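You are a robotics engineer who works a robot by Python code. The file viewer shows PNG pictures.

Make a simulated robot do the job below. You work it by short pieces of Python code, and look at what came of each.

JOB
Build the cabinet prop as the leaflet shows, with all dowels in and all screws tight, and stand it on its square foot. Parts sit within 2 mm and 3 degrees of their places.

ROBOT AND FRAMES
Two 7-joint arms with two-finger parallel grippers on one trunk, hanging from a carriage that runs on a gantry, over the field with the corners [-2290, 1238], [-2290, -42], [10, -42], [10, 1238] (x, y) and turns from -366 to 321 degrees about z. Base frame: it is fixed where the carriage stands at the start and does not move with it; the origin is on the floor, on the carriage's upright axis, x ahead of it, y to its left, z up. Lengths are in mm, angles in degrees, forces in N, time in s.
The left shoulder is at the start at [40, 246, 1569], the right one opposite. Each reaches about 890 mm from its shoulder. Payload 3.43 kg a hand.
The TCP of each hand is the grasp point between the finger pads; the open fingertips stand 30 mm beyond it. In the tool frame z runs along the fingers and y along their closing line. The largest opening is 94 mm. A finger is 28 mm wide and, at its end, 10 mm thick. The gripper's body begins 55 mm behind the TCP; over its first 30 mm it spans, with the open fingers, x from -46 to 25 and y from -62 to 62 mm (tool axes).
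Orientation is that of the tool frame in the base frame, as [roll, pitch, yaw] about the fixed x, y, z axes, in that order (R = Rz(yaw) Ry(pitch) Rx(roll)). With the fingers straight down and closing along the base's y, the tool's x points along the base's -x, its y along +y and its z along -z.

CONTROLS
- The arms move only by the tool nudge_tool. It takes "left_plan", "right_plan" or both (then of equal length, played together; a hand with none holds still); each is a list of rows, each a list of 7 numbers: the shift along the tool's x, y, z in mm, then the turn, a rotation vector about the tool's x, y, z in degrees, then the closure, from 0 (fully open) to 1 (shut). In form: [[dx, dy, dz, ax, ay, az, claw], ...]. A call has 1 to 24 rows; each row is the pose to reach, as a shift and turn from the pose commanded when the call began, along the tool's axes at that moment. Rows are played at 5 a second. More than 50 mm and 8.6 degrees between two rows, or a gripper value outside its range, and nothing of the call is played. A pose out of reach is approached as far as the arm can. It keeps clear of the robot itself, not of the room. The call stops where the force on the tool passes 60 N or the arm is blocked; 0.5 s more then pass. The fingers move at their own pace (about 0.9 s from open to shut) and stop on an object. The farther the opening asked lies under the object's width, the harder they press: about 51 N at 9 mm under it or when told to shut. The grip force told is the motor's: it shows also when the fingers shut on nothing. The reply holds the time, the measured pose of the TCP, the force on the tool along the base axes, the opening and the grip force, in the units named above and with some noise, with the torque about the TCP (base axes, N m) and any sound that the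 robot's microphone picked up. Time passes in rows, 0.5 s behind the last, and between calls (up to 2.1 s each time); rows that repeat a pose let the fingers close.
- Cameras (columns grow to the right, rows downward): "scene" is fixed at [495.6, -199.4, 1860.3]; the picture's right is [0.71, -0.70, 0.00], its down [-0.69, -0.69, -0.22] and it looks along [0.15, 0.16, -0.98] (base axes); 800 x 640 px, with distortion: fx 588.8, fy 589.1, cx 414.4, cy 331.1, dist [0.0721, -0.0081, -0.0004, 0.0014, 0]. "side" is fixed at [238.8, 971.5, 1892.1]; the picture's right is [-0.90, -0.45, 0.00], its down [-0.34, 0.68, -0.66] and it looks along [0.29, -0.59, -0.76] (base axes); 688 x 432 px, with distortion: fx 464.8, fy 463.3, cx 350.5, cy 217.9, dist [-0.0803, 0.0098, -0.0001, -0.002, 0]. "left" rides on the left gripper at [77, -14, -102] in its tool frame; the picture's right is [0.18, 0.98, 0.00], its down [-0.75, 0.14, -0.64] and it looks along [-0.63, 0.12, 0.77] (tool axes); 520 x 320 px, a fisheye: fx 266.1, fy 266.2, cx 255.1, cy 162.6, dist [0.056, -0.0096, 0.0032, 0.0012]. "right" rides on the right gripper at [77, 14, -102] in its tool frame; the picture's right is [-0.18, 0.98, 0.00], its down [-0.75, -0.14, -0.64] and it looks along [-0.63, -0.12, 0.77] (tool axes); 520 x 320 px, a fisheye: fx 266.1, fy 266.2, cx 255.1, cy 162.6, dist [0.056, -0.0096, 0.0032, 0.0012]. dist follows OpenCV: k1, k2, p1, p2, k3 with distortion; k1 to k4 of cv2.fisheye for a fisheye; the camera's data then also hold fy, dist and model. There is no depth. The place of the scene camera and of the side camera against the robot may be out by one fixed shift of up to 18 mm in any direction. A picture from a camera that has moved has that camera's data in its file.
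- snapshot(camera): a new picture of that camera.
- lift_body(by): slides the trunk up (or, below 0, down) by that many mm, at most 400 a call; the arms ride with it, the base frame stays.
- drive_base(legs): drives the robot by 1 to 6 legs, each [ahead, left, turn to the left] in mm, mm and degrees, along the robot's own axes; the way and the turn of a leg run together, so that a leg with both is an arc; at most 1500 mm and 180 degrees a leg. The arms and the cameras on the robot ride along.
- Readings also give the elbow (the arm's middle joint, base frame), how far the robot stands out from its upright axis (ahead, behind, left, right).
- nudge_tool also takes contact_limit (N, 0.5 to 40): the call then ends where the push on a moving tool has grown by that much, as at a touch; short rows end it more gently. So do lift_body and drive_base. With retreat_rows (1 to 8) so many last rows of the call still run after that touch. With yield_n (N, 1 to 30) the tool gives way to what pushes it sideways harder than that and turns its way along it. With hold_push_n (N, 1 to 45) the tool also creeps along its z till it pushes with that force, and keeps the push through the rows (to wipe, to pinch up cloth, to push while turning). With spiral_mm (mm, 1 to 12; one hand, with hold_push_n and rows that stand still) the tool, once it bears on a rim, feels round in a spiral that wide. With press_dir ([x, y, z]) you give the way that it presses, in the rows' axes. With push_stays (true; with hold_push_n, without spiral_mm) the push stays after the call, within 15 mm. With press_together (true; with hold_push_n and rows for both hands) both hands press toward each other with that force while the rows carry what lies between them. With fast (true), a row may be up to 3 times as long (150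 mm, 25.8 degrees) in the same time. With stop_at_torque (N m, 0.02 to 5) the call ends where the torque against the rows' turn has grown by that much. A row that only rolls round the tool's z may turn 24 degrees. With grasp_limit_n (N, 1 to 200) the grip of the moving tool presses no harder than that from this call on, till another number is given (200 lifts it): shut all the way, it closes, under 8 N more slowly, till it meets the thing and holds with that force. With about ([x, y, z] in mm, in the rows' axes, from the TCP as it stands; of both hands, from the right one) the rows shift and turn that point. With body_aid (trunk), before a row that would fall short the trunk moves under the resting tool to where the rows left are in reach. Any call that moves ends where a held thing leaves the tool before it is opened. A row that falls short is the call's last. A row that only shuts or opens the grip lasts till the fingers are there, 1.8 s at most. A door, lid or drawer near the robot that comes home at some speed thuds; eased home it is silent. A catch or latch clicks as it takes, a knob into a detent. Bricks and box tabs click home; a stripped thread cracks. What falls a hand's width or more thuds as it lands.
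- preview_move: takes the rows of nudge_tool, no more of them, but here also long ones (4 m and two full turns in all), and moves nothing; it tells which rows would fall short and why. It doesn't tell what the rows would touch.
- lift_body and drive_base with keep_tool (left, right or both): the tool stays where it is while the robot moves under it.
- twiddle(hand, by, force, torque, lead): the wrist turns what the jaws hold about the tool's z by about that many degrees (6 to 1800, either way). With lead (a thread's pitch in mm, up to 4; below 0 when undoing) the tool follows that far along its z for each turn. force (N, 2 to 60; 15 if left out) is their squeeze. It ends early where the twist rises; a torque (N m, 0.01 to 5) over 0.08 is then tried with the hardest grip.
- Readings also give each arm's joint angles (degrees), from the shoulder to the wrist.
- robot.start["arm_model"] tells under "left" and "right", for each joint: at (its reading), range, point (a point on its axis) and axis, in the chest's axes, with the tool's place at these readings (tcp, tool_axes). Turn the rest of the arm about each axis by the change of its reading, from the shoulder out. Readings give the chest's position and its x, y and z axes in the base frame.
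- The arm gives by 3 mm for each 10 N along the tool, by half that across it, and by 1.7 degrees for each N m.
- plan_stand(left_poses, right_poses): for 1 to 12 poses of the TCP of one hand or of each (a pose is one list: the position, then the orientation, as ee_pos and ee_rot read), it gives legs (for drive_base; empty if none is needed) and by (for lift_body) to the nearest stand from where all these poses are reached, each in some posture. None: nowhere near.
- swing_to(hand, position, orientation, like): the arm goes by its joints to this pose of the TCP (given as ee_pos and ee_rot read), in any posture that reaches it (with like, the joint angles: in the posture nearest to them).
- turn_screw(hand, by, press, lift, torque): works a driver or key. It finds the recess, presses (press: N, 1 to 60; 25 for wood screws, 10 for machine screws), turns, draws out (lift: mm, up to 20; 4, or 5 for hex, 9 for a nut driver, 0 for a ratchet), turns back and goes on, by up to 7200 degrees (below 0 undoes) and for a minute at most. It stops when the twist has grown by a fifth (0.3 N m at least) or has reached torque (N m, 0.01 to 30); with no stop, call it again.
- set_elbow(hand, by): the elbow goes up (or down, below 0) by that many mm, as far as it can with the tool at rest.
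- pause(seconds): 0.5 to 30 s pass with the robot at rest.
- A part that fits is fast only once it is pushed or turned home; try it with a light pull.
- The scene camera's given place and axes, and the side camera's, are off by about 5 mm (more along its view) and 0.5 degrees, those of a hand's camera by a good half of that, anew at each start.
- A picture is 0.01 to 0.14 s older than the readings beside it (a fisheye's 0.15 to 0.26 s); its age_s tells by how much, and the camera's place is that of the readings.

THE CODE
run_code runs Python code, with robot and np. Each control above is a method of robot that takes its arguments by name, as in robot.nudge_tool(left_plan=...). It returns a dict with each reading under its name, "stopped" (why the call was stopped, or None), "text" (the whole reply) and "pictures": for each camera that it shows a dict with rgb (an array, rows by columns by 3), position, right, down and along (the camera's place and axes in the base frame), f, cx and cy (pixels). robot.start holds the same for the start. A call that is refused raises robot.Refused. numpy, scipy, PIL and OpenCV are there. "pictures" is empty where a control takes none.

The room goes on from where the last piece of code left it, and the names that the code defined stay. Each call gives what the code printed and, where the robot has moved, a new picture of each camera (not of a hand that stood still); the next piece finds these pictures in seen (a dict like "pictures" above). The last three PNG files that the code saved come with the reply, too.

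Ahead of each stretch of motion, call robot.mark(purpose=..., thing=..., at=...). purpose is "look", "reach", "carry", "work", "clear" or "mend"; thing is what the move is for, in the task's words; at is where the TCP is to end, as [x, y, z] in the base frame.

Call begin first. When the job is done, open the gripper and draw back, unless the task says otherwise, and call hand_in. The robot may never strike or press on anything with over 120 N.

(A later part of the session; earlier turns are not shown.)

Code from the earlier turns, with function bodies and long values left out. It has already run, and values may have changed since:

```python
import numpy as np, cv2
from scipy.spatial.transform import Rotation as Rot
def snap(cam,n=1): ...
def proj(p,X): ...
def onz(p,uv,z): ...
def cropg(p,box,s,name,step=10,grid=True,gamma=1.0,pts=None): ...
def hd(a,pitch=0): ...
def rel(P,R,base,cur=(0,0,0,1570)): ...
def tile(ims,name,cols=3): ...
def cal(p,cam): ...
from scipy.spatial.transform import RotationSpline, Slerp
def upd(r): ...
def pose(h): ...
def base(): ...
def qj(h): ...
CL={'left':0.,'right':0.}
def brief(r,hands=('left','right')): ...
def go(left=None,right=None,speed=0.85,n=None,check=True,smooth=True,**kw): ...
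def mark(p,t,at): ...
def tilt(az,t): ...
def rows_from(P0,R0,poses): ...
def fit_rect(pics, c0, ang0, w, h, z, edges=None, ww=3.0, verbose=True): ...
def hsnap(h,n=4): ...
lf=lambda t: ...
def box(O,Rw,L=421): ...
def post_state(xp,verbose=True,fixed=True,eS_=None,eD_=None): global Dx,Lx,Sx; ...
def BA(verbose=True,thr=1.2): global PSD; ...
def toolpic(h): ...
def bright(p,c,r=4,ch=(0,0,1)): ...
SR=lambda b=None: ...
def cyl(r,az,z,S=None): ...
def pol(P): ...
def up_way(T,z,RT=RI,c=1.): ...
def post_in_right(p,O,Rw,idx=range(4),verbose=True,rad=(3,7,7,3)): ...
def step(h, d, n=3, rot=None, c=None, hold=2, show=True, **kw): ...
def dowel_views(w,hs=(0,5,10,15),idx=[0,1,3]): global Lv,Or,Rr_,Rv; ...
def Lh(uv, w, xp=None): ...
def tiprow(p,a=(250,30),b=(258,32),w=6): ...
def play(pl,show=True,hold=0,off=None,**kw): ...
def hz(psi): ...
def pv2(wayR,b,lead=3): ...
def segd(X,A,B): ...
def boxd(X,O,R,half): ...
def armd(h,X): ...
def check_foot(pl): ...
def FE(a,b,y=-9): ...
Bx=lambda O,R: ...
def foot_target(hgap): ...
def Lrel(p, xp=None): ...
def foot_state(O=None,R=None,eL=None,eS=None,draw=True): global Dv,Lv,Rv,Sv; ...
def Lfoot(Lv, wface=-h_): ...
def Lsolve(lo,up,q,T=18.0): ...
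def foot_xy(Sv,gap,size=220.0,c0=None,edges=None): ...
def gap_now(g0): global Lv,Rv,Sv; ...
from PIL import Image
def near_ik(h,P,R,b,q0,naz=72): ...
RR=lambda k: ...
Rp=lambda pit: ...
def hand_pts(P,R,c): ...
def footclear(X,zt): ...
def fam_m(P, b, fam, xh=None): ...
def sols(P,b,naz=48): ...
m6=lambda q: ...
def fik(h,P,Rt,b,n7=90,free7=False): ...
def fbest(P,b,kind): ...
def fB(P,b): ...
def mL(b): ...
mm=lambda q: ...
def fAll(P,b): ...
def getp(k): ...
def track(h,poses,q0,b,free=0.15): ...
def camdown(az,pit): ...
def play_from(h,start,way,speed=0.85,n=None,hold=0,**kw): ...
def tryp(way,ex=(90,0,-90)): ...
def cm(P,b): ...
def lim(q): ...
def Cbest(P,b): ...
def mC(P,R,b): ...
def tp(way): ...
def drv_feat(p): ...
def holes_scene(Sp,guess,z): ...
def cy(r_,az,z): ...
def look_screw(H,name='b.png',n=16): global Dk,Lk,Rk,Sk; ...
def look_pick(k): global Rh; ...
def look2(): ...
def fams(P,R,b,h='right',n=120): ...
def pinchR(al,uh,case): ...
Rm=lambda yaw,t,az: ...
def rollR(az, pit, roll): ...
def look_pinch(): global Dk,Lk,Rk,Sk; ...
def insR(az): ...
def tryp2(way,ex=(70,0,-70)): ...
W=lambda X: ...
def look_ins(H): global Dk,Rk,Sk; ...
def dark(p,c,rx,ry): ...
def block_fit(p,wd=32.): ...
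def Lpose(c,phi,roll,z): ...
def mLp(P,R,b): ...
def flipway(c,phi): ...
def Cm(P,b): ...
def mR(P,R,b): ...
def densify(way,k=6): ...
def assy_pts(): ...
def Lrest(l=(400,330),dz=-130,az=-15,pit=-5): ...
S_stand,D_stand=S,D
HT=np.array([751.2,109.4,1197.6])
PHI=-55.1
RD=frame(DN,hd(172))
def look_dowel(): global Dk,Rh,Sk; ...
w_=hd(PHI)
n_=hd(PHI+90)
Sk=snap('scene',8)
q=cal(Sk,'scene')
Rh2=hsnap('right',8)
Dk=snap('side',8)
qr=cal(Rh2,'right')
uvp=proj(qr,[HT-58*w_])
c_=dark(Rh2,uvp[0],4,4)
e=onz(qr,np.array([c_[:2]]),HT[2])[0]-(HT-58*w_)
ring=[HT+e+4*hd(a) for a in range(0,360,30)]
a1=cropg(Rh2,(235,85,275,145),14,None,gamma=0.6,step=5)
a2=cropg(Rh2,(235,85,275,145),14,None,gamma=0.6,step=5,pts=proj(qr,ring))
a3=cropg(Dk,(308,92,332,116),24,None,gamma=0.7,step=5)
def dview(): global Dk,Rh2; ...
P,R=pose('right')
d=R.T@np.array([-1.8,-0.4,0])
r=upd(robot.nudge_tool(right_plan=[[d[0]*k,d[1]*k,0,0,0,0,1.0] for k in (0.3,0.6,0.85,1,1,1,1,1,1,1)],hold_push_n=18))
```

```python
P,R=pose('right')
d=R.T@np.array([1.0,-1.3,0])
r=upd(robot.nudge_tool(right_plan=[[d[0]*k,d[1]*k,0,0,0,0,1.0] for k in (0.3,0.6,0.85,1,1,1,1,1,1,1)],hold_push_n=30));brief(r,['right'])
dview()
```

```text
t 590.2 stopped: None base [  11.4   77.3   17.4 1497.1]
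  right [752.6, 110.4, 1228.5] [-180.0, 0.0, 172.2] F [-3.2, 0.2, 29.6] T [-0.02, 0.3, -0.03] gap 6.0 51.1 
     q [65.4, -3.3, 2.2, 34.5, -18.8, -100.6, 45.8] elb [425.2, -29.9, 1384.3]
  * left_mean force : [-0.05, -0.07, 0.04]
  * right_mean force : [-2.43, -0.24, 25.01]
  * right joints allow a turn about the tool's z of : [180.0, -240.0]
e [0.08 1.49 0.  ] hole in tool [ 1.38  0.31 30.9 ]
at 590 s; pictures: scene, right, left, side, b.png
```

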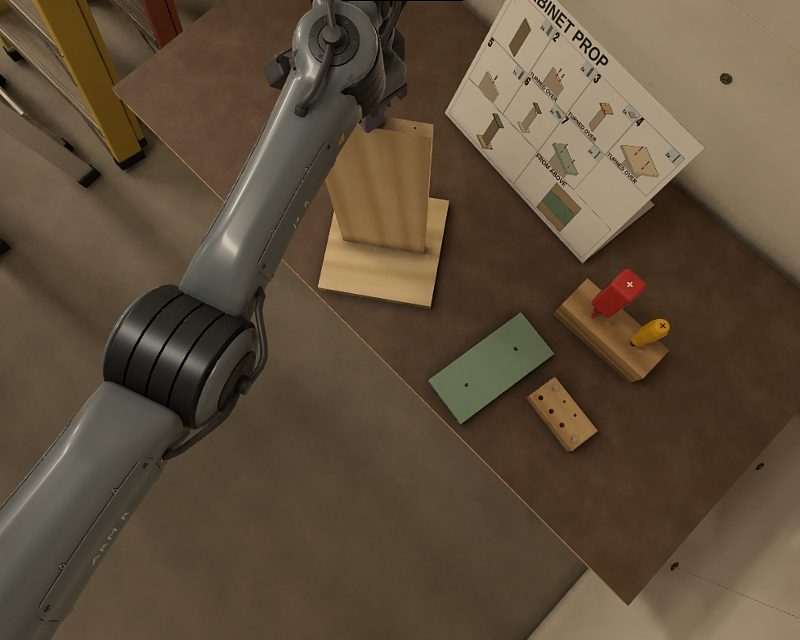

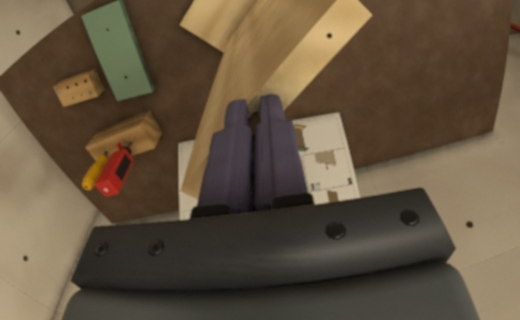

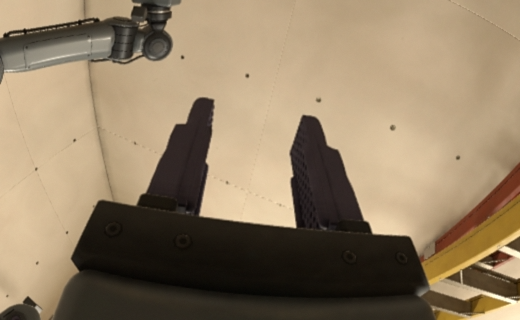

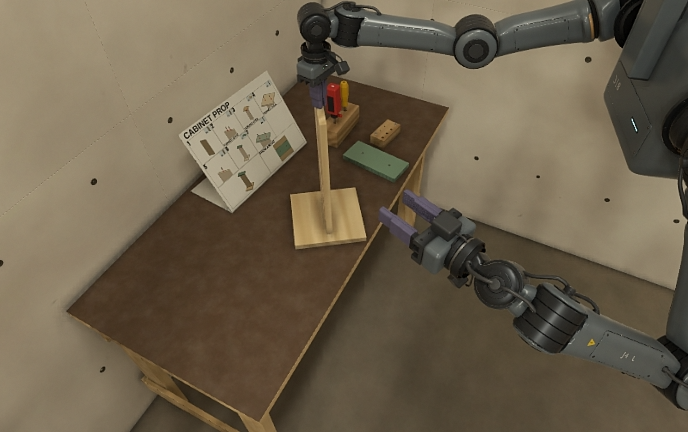

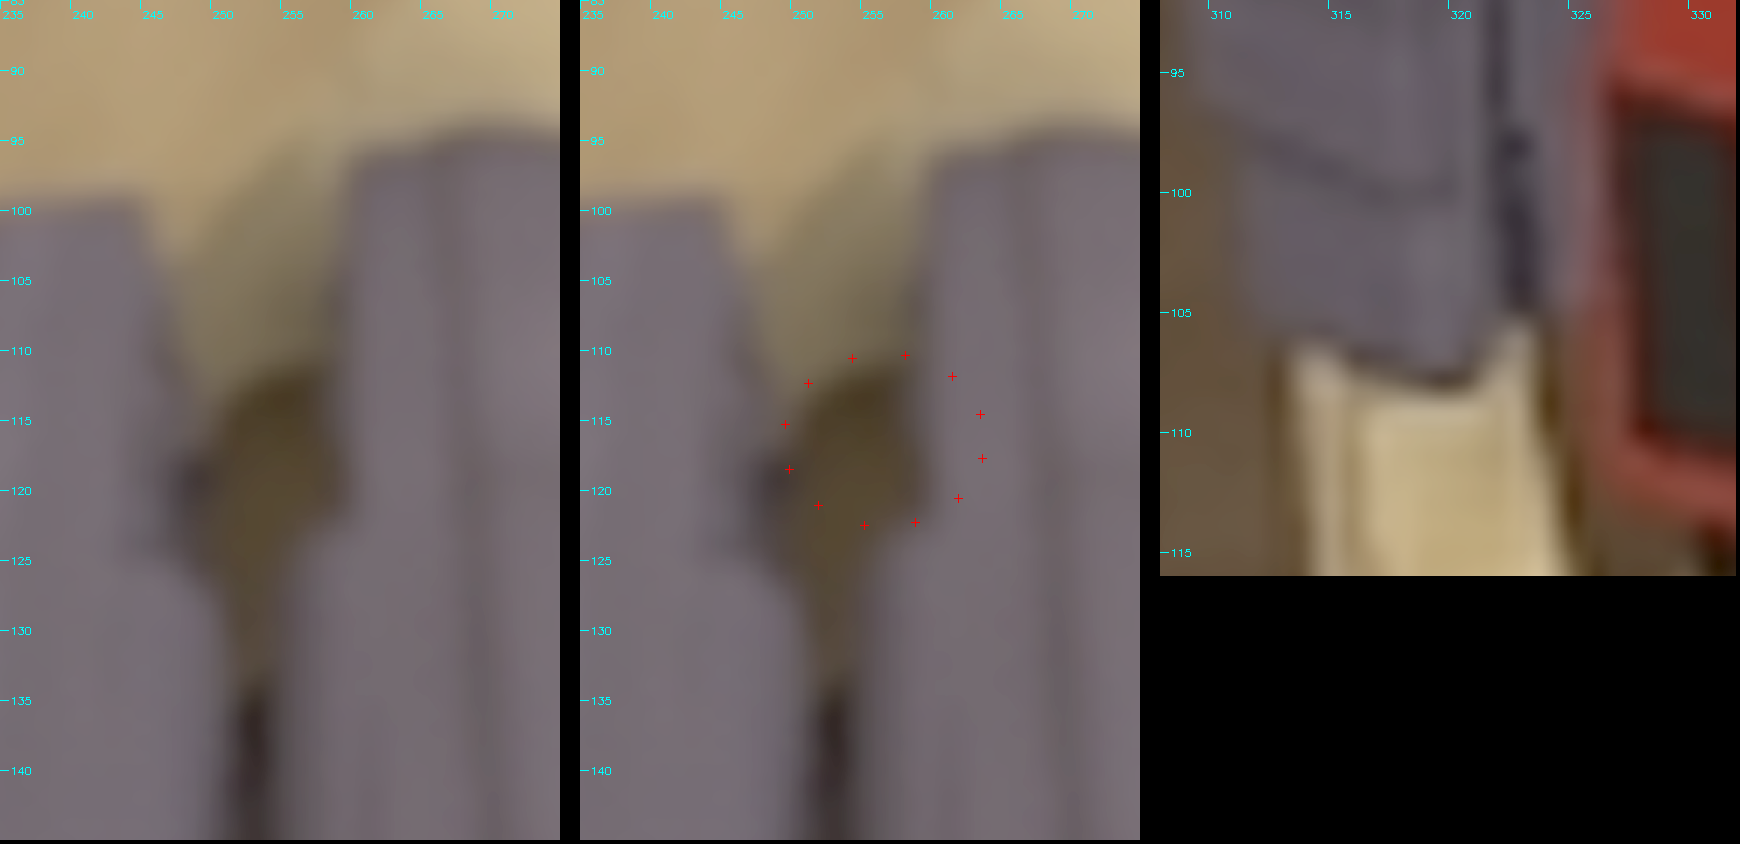

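```python
r=upd(robot.nudge_tool(right_plan=[[0,0,0,0,0,0,1.0]]*5,hold_push_n=2));brief(r,['right'])
P,R=pose('right')
rows=[(P,R,0.83)]+[(P+[0,0,d],R,0.83) for d in (4,13,23,30,32,32)]
r=play({'right':rows})
Rh2=hsnap('right',8);Dk=snap('side',12);Sk=snap('scene',6)
qr=cal(Rh2,'right');uvp=proj(qr,[HT-58*w_]);c_=dark(Rh2,uvp[0],4,4);e=onz(qr,np.array([c_[:2]]),HT[2])[0]-(HT-58*w_);print('e',e,'hole in tool',Rh2['R'].T@(HT+e-Rh2['P']))
hs=[0,10,20,30]
a1=cropg(Rh2,(230,75,280,135),14,None,gamma=0.7,step=5,pts=proj(qr,[HT+e+[0,0,h] for h in hs]))
a3=cropg(Dk,(308,88,332,116),24,None,gamma=0.7,step=5,pts=proj(cal(Dk,'side'),[HT+[0,0,h] for h in hs]))
a2=cropg(Sk,(355,100,385,135),20,None,gamma=0.7,step=5,pts=proj(cal(Sk,'scene'),[HT+[0,0,h] for h in hs]))
tile([a1,a2,a3],'b.png',3)
```

```text
t 591.6 stopped: None base [  11.5   77.2   17.4 1497. ]
  right [750.1, 108.0, 1230.0] [-179.9, 0.2, 172.1] F [5.5, -0.2, 2.2] T [0.03, -0.16, 0.02] gap 6.0 50.7 
     q [64.6, -3.4, 2.4, 36.2, -19.0, -101.3, 46.0] elb [419.4, -32.6, 1378.4]
  * left_mean force : [0.07, 0.11, 0.05]
  * right_mean force : [3.24, -0.18, 7.07]
  * right joints allow a turn about the tool's z of : [180.0, -240.0]
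t 594.2 stopped: None base [  11.4   77.2   17.4 1497.9]
  right [747.4, 109.2, 1258.2] [-179.5, -0.2, 172.1] F [-0.4, 0.2, 0.1] T [0.0, 0.03, 0.0] gap 16.3 0.1 
     q [66.1, -3.9, 3.4, 38.1, -18.9, -105.3, 45.8] elb [422.5, -29.7, 1390.0]
  * right joints allow a turn about the tool's z of : [180.0, -240.0]
e [-0.96  1.35  0.  ] hole in tool [-2.81  2.45 60.57]
at 594 s; pictures: scene, right, side
```

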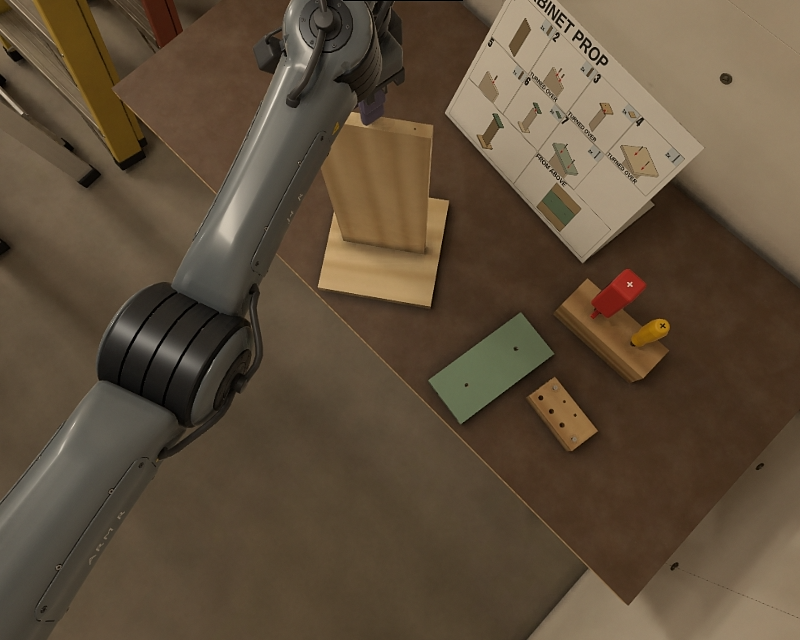

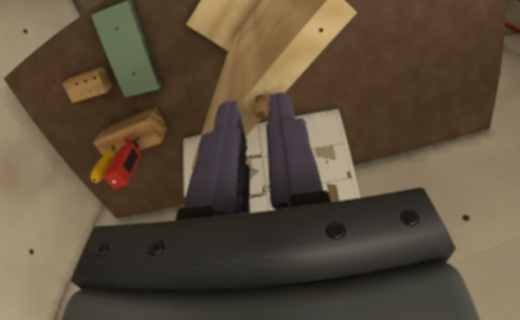

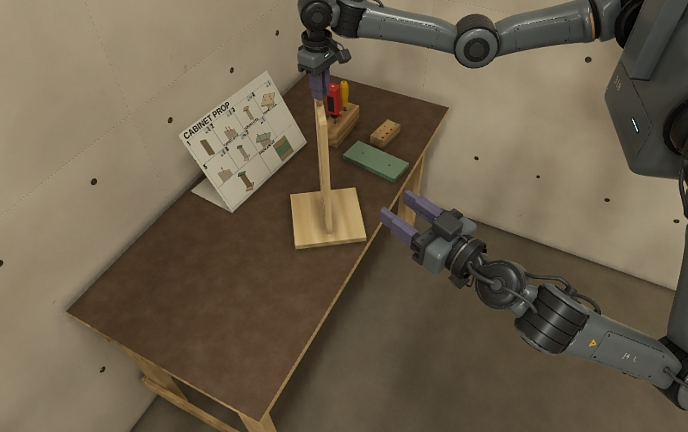

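View b.png

```text
The path b.png is not an absolute path, it should start with `/`. Maybe you meant /b.png?
```

```python
import os;print(os.getcwd())
tile([a1,a2,a3],'c.png',3)
```

```text
/workdir/runs/start0
at 594 s; pictures: none, as the robot has not moved
```

View /workdir/runs/start0/c.png

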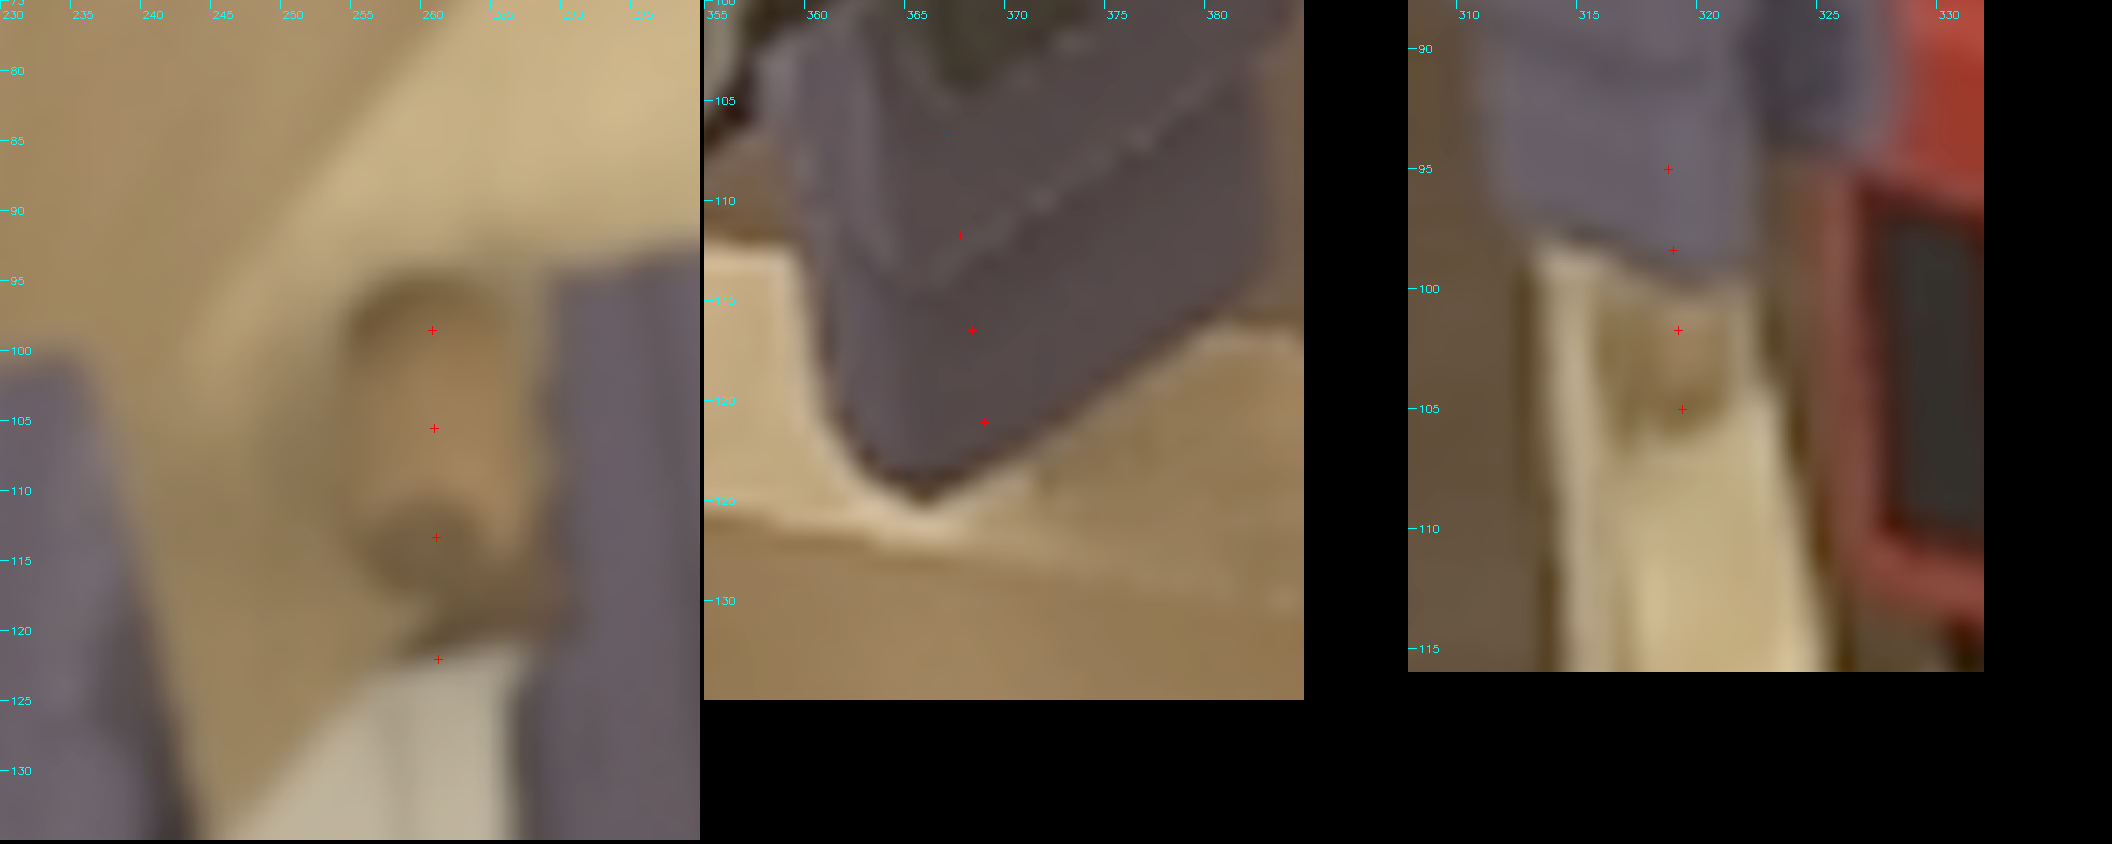

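```python
P,R=pose('right')
tgt=P+R@np.array([-1.5,1.0,7.5])
rows=[(P,R,1.0),(P+(tgt-P)*0.5,RD,1.0),(tgt,RD,1.0)]
r=play({'right':rows})
r=upd(robot.nudge_tool(right_plan=[[0,0,0,0,0,0,1.0]]*16,hold_push_n=45));brief(r,['right'])
print('proud',pose('right')[0][2]-30.5-HT[2])
```

```text
t 595.6 stopped: None base [  11.4   77.3   17.4 1497.9]
  right [750.3, 109.5, 1252.5] [179.7, -0.3, 172.1] F [0.7, 0.4, 0.3] T [0.0, 0.02, -0.02] gap 0.1 38.6 
     q [66.1, -3.8, 3.6, 37.0, -18.6, -103.8, 45.5] elb [422.5, -29.7, 1390.0]
  * right joints allow a turn about the tool's z of : [180.0, -240.0]
t 599.0 stopped: None base [  11.4   77.2   17.4 1498.9]
  right [752.5, 113.0, 1238.1] [179.6, 0.0, 172.1] F [-17.4, -1.7, 47.7] T [-0.05, 0.4, -0.03] gap 0.1 38.5 
     q [65.6, -3.6, 2.8, 35.6, -18.0, -101.6, 45.1] elb [423.0, -30.2, 1389.2]
  * left_mean force : [-0.05, -0.12, 0.07]
  * right_mean force : [-12.13, -1.03, 35.02]
  * right joints allow a turn about the tool's z of : [180.0, -240.0]
proud 10.0
at 599 s; pictures: scene, right, side
```

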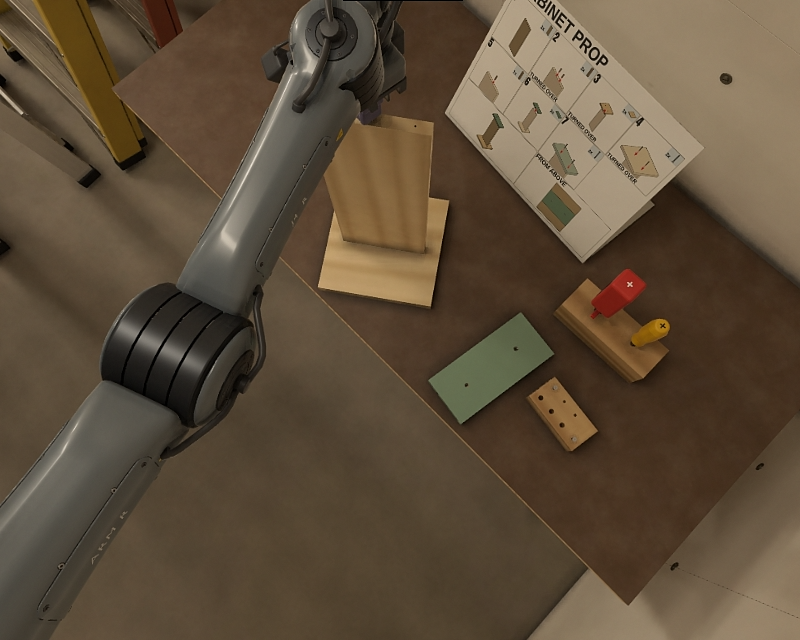

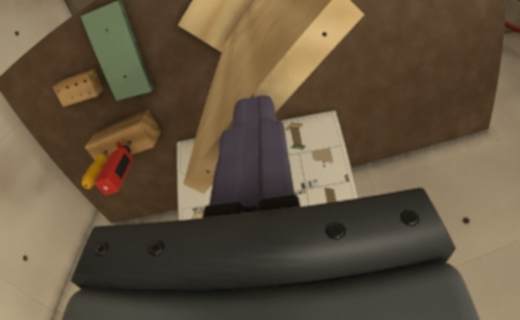

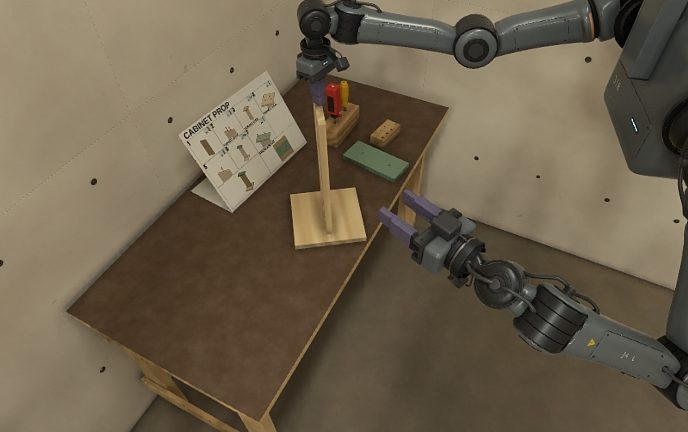

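```python
mark('clear','dowel in the top of the post',HT+[0,0,75])
r=upd(robot.nudge_tool(right_plan=[[dx,0,-d,0,0,0,1.0] for dx,d in ((1.0,3),(2,8),(2.5,15),(2.5,24),(2.5,34),(2.5,45),(2.5,55),(2.5,60),(2.5,60))]));brief(r,['right'])
Rh2=hsnap('right',8);Dk=snap('side',12);Sk=snap('scene',6)
qr=cal(Rh2,'right');uvp=proj(qr,[HT-58*w_]);c_=dark(Rh2,uvp[0],4,4);e=onz(qr,np.array([c_[:2]]),HT[2])[0]-(HT-58*w_);print('e',e)
print(dark(Sk,(414.7,128.5),3,3))
hs=[0,9.3]
a1=cropg(Rh2,(230,65,280,115),11,None,gamma=0.7,step=5,pts=proj(qr,[HT+e+[0,0,h] for h in hs]))
a3=cropg(Dk,(308,92,332,116),22,None,gamma=0.7,step=5,pts=proj(cal(Dk,'side'),[HT+[0,0,h] for h in hs]))
a2=cropg(Sk,(355,105,385,135),18,None,gamma=0.7,step=5,pts=proj(cal(Sk,'scene'),[HT+[0,0,h] for h in hs]))
tile([a1,a2,a3],'b.png',3)
```

```text
t 601.1 stopped: None base [  11.4   77.2   17.4 1496.9]
  right [746.4, 111.6, 1273.1] [179.6, -0.2, 172.1] F [-0.4, 0.0, 0.4] T [-0.02, -0.03, -0.02] gap 0.1 38.2 
     q [66.5, -4.4, 4.3, 39.8, -18.0, -107.1, 44.9] elb [419.9, -23.4, 1390.4]
  * right joints allow a turn about the tool's z of : [180.0, -30.0]
e [-2.05  1.73  0.  ]
[414.53 128.46]
at 601 s; pictures: scene, right, side, b.png
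```

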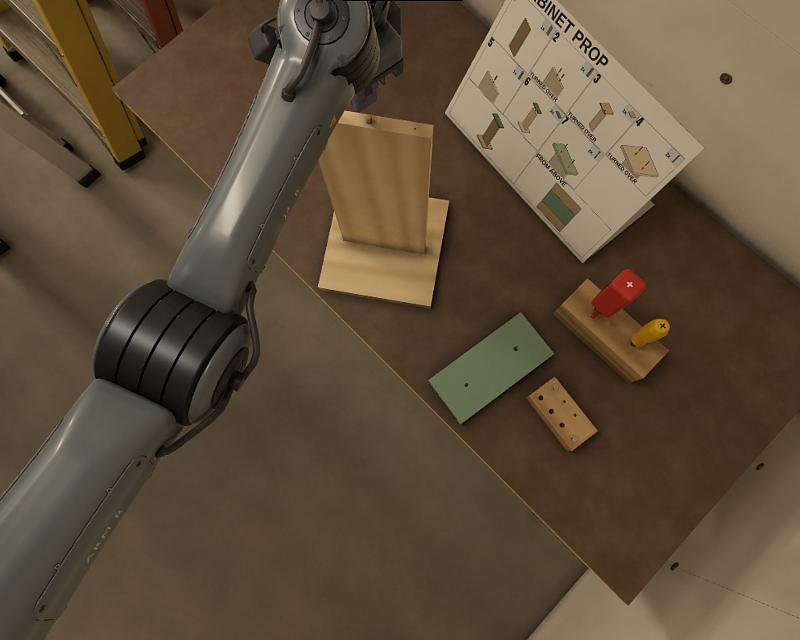

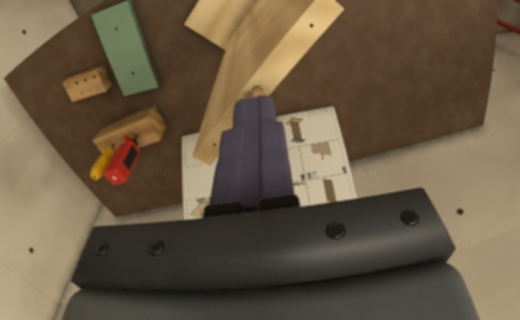

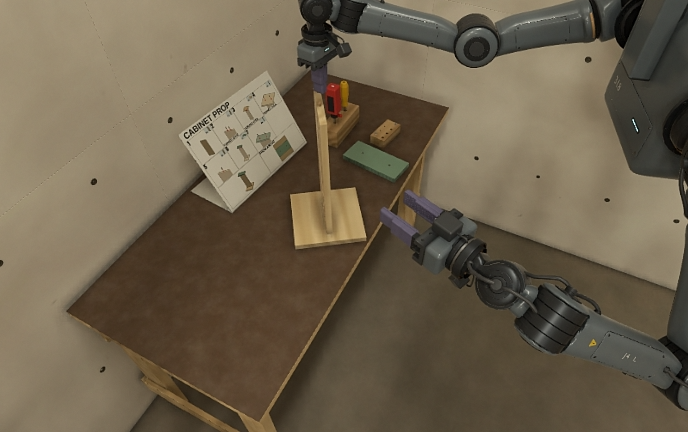

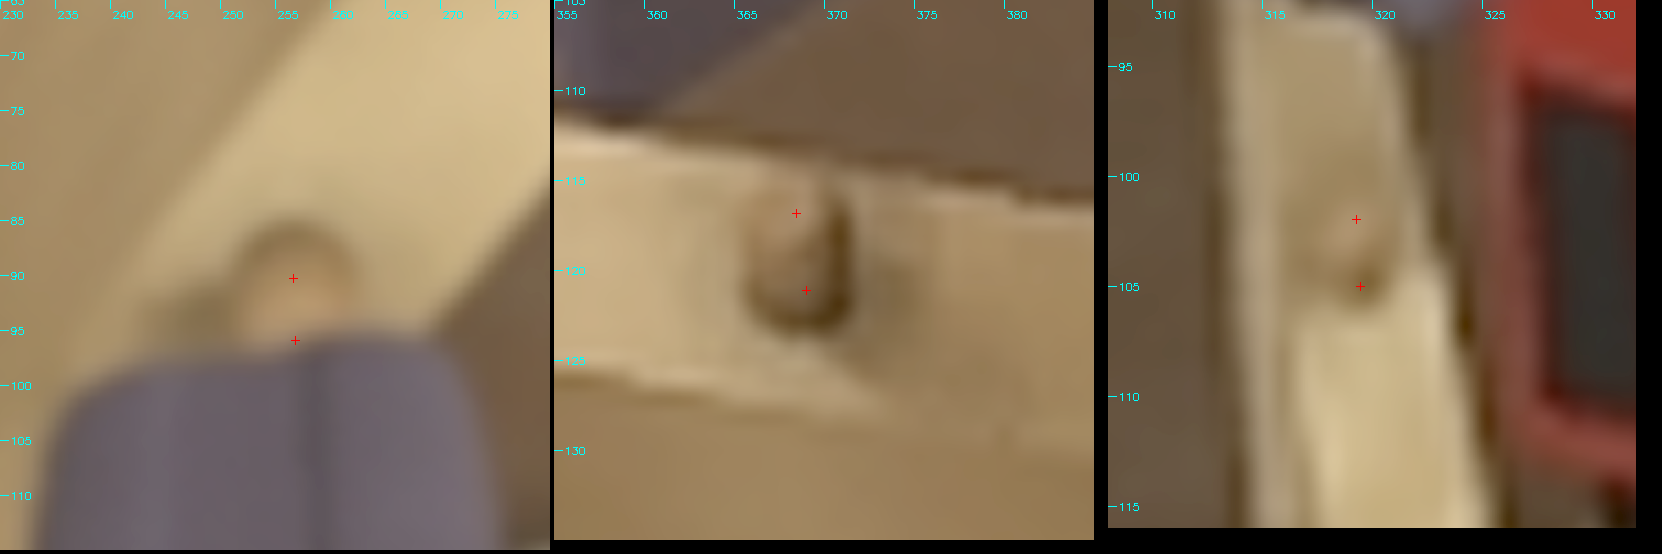

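```python
S=snap('scene',6);D=snap('side',6)
xh,Ch=fit_rect([('scene',S),('side',D)],(720.8,-205.4),-8.6,220,100,777.6,edges=[{i:(0.05,0.95) for i in range(4)},{0:(0.1,0.9),1:(0.1,0.9)}],ww=2.5)
print(Ch)
b=base();uH=hd(xh[2]);vH=hd(xh[2]+90);cH=np.r_[xh[:2],0]
DR=(Ch[0][0]-518)/uH[0];print('drag',DR)
Rk_=tilt(xh[2],35)
Ph0=cH+119*uH+[0,0,797];Ph1=cH+(113.5-DR)*uH+[0,0,797]
cor=Ch[0]-DR*uH;psi=xh[2]+45
Pg=np.r_[(cor+40*hd(psi))[:2],768.5];Rg=hz(psi)
print(Ph0,Ph1,Pg)
# place pose
off=Rg.T@(np.r_[(cH-DR*uH)[:2],768.5]-Pg);print('centre in tool',off)
Rp=hz(PHI+45);Pp=np.r_[HT[:2],HT[2]+9]-Rp@off;print(Pp,pol(Pp))
for cz in (1100,1150,1200,1250,1300,1350,1400,1450,1500):
    bb=(b[0],b[1],b[2],cz)
    print(cz,'hook',mC(Ph0,Rk_,bb),mC(Ph1,Rk_,bb),'pre',mR(Pg-70*hd(psi),Rg,bb),'grasp',mR(Pg,Rg,bb),'place',mR(Pp,Rp,bb),mR(Pp+[0,0,30],Rp,bb))
```

```text
fit [ 720.85 -205.3    -8.6 ] [(0, 0, 0.09, 0.05), (0, 1, 0.26, 0.06), (0, 2, 0.1, 0.05), (0, 3, 0.16, 0.21), (1, 0, 0.0, 0.26), (1, 1, -0.12, 0.14)]
[[ 604.61 -238.29  777.6 ]
 [ 822.13 -271.2   777.6 ]
 [ 837.09 -172.32  777.6 ]
 [ 619.57 -139.41  777.6 ]]
drag 87.59592761447327
[ 838.51 -223.11  797.  ] [ 746.46 -209.18  797.  ] [ 550.2  -201.45  768.5 ]
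centre in tool [42.43  0.   73.14]
[ 686.64  163.99 1206.6 ] (np.float64(642.9803213874841), np.float64(28.80090996911079))
1100 hook 48 35 pre 30.666735237070498 grasp 37.66375115660958 place 16.048278723582683 16.303632501856825
1150 hook 52 43 pre 32.0233777437665 grasp 41.25288035834288 place 15.81762043780644 15.943489697671339
1200 hook 47 51 pre 34.87537051176085 grasp 43.109863882992045 place 15.742339481812351 15.774922081117126
1250 hook 37 55 pre 39.739680448193155 grasp 50.06611748078265 place 15.789894130691323 15.740868299207605
1300 hook 10 59 pre 45.61319198624088 grasp 54.217460640468914 place 15.977860692933064 15.831666589554104
1350 hook -1 50 pre 50.43437887711178 grasp 46.097481042857964 place 16.369641089204492 16.09973702172985
1400 hook -1 34 pre 18.03723965071913 grasp -1 place 17.06096573633046 16.60263996300725
1450 hook -1 -1 pre -1 grasp -1 place 18.1709607322082 17.444473025217192
1500 hook -1 -1 pre -1 grasp -1 place 20.69178374292629 18.76811277742479
at 601 s; pictures: none, as the robot has not moved
```

```python
def hgrip(al,dep=50,clr=10):
    a=np.radians(al);wv=-110+dep*np.cos(a)-25*np.sin(a)
    nv=9+(14+clr-(-80-wv)*np.sin(a))/np.cos(a)
    return wv,nv
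for al in (25,35,45):
    wv,nv=hgrip(al)
    Rp=hz(PHI+al);Pp=HT+wv*w_+nv*n_+[0,0,9]
    print('al',al,round(wv,1),round(nv,1),np.round(Pp))
    for bb in [(11.4,77.3,17.4,1250),(11.4,77.3,17.4,1400),(11.4,77.3,17.4,1500),(10,200,17.4,1400),(10,77,30,1400)]:
        F=fik('right',Pp,Rp,bb)
        if len(F):
            i=np.argmax(F[:,7]);print('   ',bb,np.round(F[i]))
        else: print('   ',bb,None)
```

```text
al 25 -75.3 37.7 [ 739.  193. 1207.]
    (11.4, 77.3, 17.4, 1250) [  86.   -5. -111.   44.   72. -104.  -56.   11.  425.    8. 1218.]
    (11.4, 77.3, 17.4, 1400) [  73.   -4. -110.   41.   49.  -97.  -24.   18.  411.    2. 1293.]
    (11.4, 77.3, 17.4, 1500) [  67.   -9. -108.   31.    2.  -90.   24.   14.  386.   21. 1364.]
    (10, 200, 17.4, 1400) [  80.   23. -106.   78.    2. -104.   20.   11.  456.  -29. 1337.]
    (10, 77, 30, 1400) [  77.   22. -100.   71.   -1. -110.   20.    5.  491.  -46. 1321.]
al 35 -83.4 35.9 [ 733.  198. 1207.]
    (11.4, 77.3, 17.4, 1250) [  88.   12.  -94.   74.    1.  -99.    4.   16.  458.  -84. 1236.]
    (11.4, 77.3, 17.4, 1400) [  74.    1. -113.   52.   60.  -92.  -32.   23.  425.  -27. 1297.]
    (11.4, 77.3, 17.4, 1500) [  71.    0. -113.   49.    6.  -90.   24.   23.  416.  -24. 1378.]
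    (10, 200, 17.4, 1400) [  85.   27. -112.   86.    1.  -98.   24.   17.  458.  -51. 1359.]
    (10, 77, 30, 1400) [  80.   27. -106.   80.    2. -105.   20.   10.  499.  -69. 1339.]
al 45 -92.3 30.6 [ 723.  203. 1207.]
    (11.4, 77.3, 17.4, 1250) [  89.   12.  -85.   76.  -61.  -92.   56.   23.  457.  -81. 1248.]
    (11.4, 77.3, 17.4, 1400) [  85.    6. -106.   67.  -55.  -88.   72.   27.  447.  -48. 1362.]
    (11.4, 77.3, 17.4, 1500) [  76.    5. -119.   61.   -3.  -87.   36.   28.  435.  -50. 1405.]
    (10, 200, 17.4, 1400) [  91.   29. -121.   93.   -2.  -91.   32.   24.  459.  -67. 1390.]
    (10, 77, 30, 1400) [  85.   30. -113.   88.    2.  -99.   24.   16.  505.  -90. 1361.]
at 601 s; pictures: none, as the robot has not moved
```

```python
AL=45;wv,nv=-92.5,32.
b=base();CZ=1250
cH2=cH-DR*uH
Pg=cH2+wv*uH+nv*vH+[0,0,768.5];psi=xh[2]+AL;Rg=hz(psi)
Rp=hz(PHI+AL);Pp=HT+wv*w_+nv*n_+[0,0,9]
print(Pg,Pp)
def relc(P,R,cz): return rel(P,R,(b[0],b[1],b[2],cz),cur=b)
Rmid=Slerp([0,1],Rot.from_matrix([Rk_,Rg]))(0.5).as_matrix()
chain=[(np.array([800,-40,1265.]),tilt(5,20),None),(Ph0,Rk_,CZ),(Ph1,Rk_,CZ),(Ph1+[0,0,45],Rk_,CZ),(np.array([580,-215,870.]),Rmid,CZ),(Pg-85*hd(psi)+[0,0,10],Rg,CZ),(Pg,Rg,CZ),(Pg+[-10,-10,100],Rg,CZ),
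 (np.array([600,-110,1100.]),hz(25),CZ),(np.array([660,20,1260.]),hz(12),CZ),(Pp+[0,0,40],Rp,CZ),(Pp,Rp,CZ)]
ps=[(P,R) if cz is None else relc(P,R,cz) for P,R,cz in chain]
print(robot.preview_move(right_plan=rows_from(*pose('right'),[(P,R,0.4) for P,R in ps]))['text'])
o=track('right',densify([pose('right')]+ps,4),qj('right'),b)
for i,x in enumerate(o):
    if i%2==0: print(i/4,np.round(np.array(x,float)) if x is not None else None)
```

```text
[ 547.57 -146.72  768.5 ] [ 724.52  203.57 1206.6 ]
every row is in reach
0.0 [  66.   -5.    5.   40.  -19. -107.   46.    8.  423.  -26. 1389.]
0.5 [  58.    1.    5.   55.  -23. -104.   36.   11.  416.  -66. 1343.]
1.0 [  52.    7.    9.   64.  -24.  -97.   24.   18.  408. -107. 1315.]
1.5 [  41.   16.    7.   61.  -18.  -75.   24.   39.  378. -168. 1273.]
2.0 [  40.   22.    3.   39.  -11.  -47.   24.   37.  378. -203. 1279.]
2.5 [  27.   20.    8.   60.  -11.  -55.   24.   43.  325. -209. 1230.]
3.0 [  18.   18.   12.   74.  -11.  -60.   24.   41.  278. -211. 1201.]
3.5 [  18.   17.   13.   77.  -12.  -64.   24.   40.  278. -210. 1201.]
4.0 [  19.   17.   14.   80.  -13.  -67.   24.   40.  281. -208. 1202.]
4.5 [  -7.   24.    8.  104.   -2.  -49.    8.   40.  160. -283. 1188.]
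5.0 [ -29.   27.    9.  115.    7.  -22.  -14.   29.   57. -332. 1220.]
5.5 [ -36.   26.    9.  104.    4.   13.  -38.   30.   25. -337. 1234.]
6.0 [ -36.   33.    3.   90.   -0.   40.  -62.   30.   47. -366. 1249.]
6.5 [ -29.   33.   -2.   87.    0.   37.  -62.   37.   75. -355. 1233.]
7.0 [ -21.   33.   -6.   83.    0.   34.  -62.   45.  106. -341. 1219.]
7.5 [ -28.   35.   -0.   95.   -1.   28.  -60.   38.   85. -361. 1236.]
8.0 [ -34.   38.    4.  104.    1.   23.  -56.   32.   72. -384. 1259.]
8.5 [ -32.   37.   13.  122.   -3.    2.  -52.   22.   77. -381. 1255.]
9.0 [ -20.   41.   15.  132.   -7.  -21.  -44.   12.  135. -381. 1252.]
9.5 [   5.   37.   -1.  133.   -4.  -47.  -50.   11.  238. -324. 1231.]
10.0 [  35.   37.  -29.  126.   22.  -66.  -64.   18.  356. -275. 1286.]
10.5 [  50.   12.  -47.  103.   76.  -56. -112.    8.  397. -107. 1299.]
11.0 [  56.  -13.  -41.   70.   77.  -36. -112.    7.  366.   30. 1336.]
11.5 [  53.  -14.  -38.   71.   75.  -32. -112.    9.  353.   33. 1321.]
12.0 [  51.  -14.  -39.   71.   74.  -31. -110.    9.  349.   29. 1311.]
at 601 s; pictures: scene, side
```

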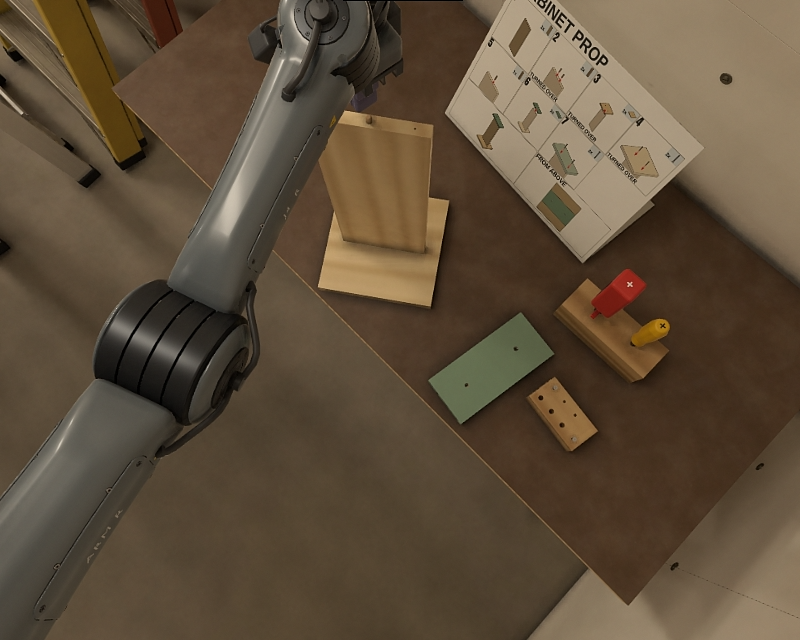

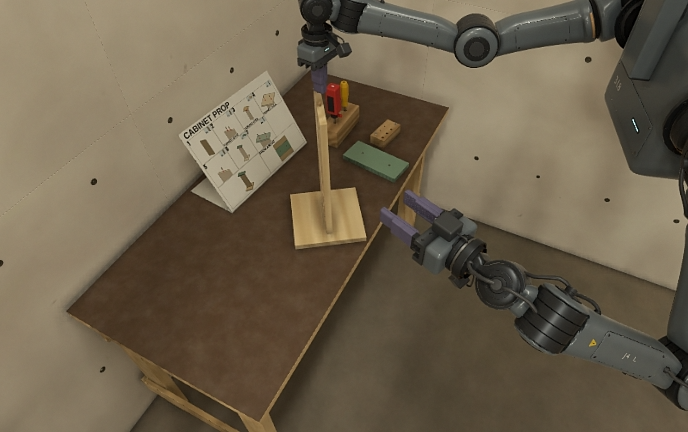

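```python
CL['right']=1.0
mark('reach','green head',Ph0)
dz=base()[3]-CZ
wy=[(np.array([790,-10,1268.]),tilt(-4,12),0.8),(np.array([828,-150,1190.]),tilt(-8,28),0.45),(Ph0+[0,0,dz+32],Rk_,0.4)]
r=go(right=wy)
if r and not r['stopped']:
    r=upd(robot.lift_body(by=-dz));brief(r,['right'])
    Rh=hsnap('right',4);qr=cal(Rh,'right');P,R=pose('right');print(P-Ph0)
    Image.fromarray(cropg(Rh,(100,0,420,220),3,None,step=20,pts=proj(qr,list(Ch)))).save('b.png')
```

```text
t 604.3 stopped: None base [  11.4   77.2   17.4 1497.3]
  right [839.1, -223.3, 1076.1] [179.9, 35.2, 171.3] F [1.2, -0.2, -0.3] T [0.02, 0.0, -0.01] gap 56.4 0.1 
     q [39.9, 25.8, -0.7, 44.8, -17.8, -50.7, 33.1] elb [375.4, -220.3, 1284.2]
  * right joints allow a turn about the tool's z of : [310.0, -320.0]
t 608.0 stopped: None base [  11.4   77.2   17.4 1254.3]
  right [838.7, -224.1, 829.7] [179.9, 35.2, 171.4] F [0.6, -0.4, -0.3] T [0.02, -0.01, -0.02] gap 56.4 0.1 
     q [40.1, 26.0, -1.3, 44.4, -18.1, -50.3, 33.7] elb [375.7, -221.5, 1041.3]
[ 0.19 -0.99 32.7 ]
at 608 s; pictures: scene, right, left, side, b.png
```

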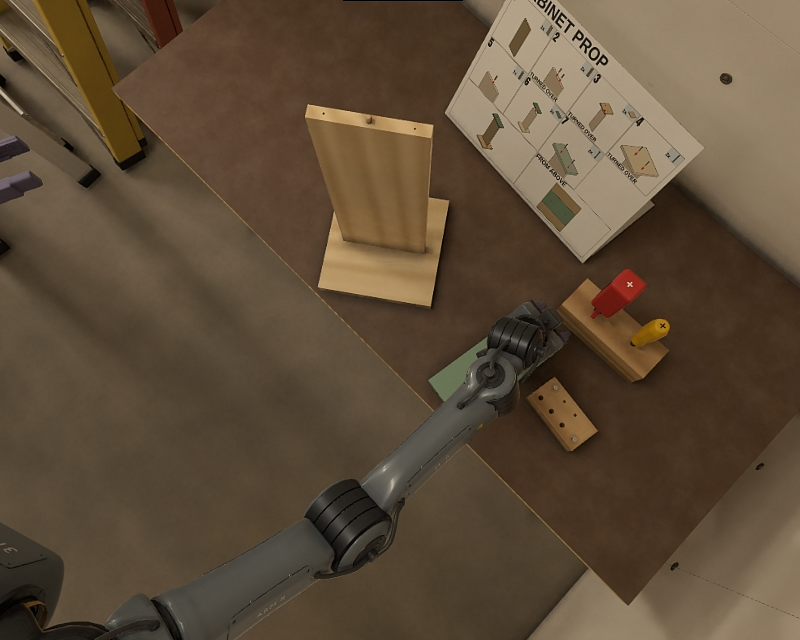

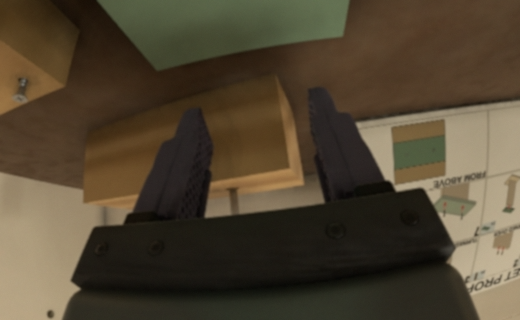

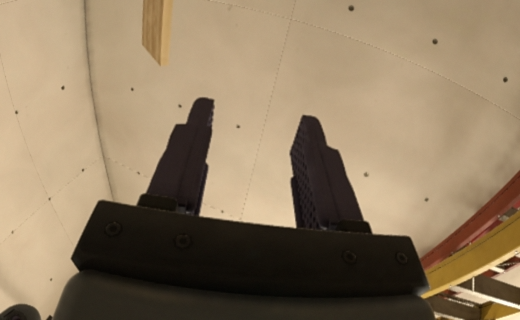

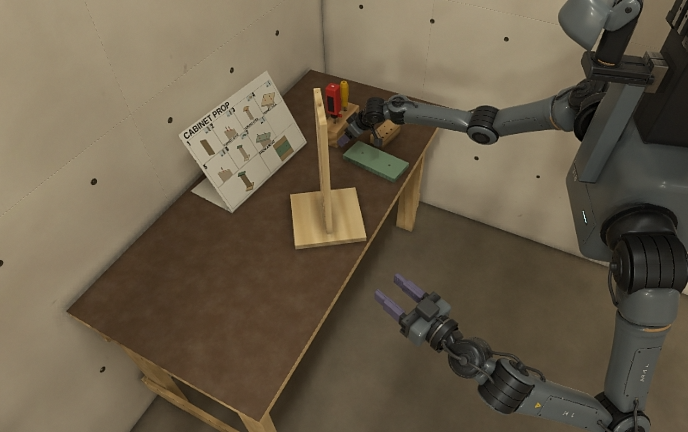

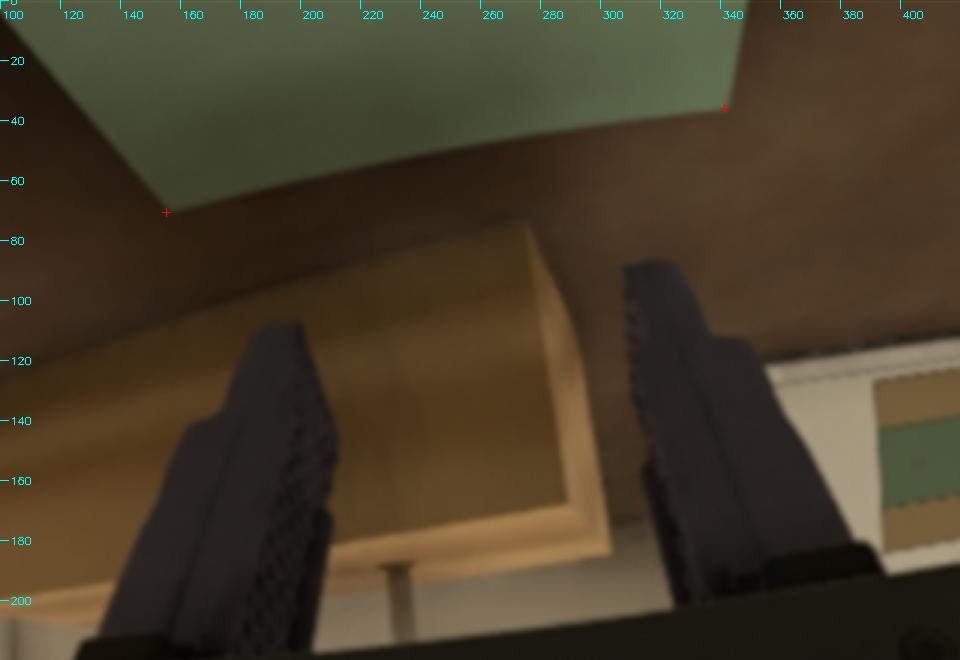

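```python
P,R=pose('right')
mark('work','green head, drawn over the table edge',Ph1)
rows=[(P+(Ph0-P)*k,Rk_,0.4) for k in (0.2,0.55,0.85,1.0)]
L_=np.linalg.norm(Ph1-Ph0)
rows+=[(Ph0-uH*d,Rk_,0.4) for d in (3,8,15,24,35,47,59,70,79,86,90,L_,L_)]
r=play({'right':rows})
S=snap('scene',4);D=snap('side',4)
```

```text
t 611.9 stopped: None base [  11.4   77.2   17.4 1254.2]
  right [747.3, -210.5, 797.8] [-179.5, 34.7, 171.7] F [1.6, 0.0, 1.8] T [0.01, 0.02, 0.0] gap 56.4 0.1 
     q [18.3, 24.9, 4.0, 71.9, -19.9, -57.7, 40.3] elb [284.9, -246.9, 973.1]
  * right joints allow a turn about the tool's z of : [320.0, -320.0]
at 612 s; pictures: scene, right, side
```

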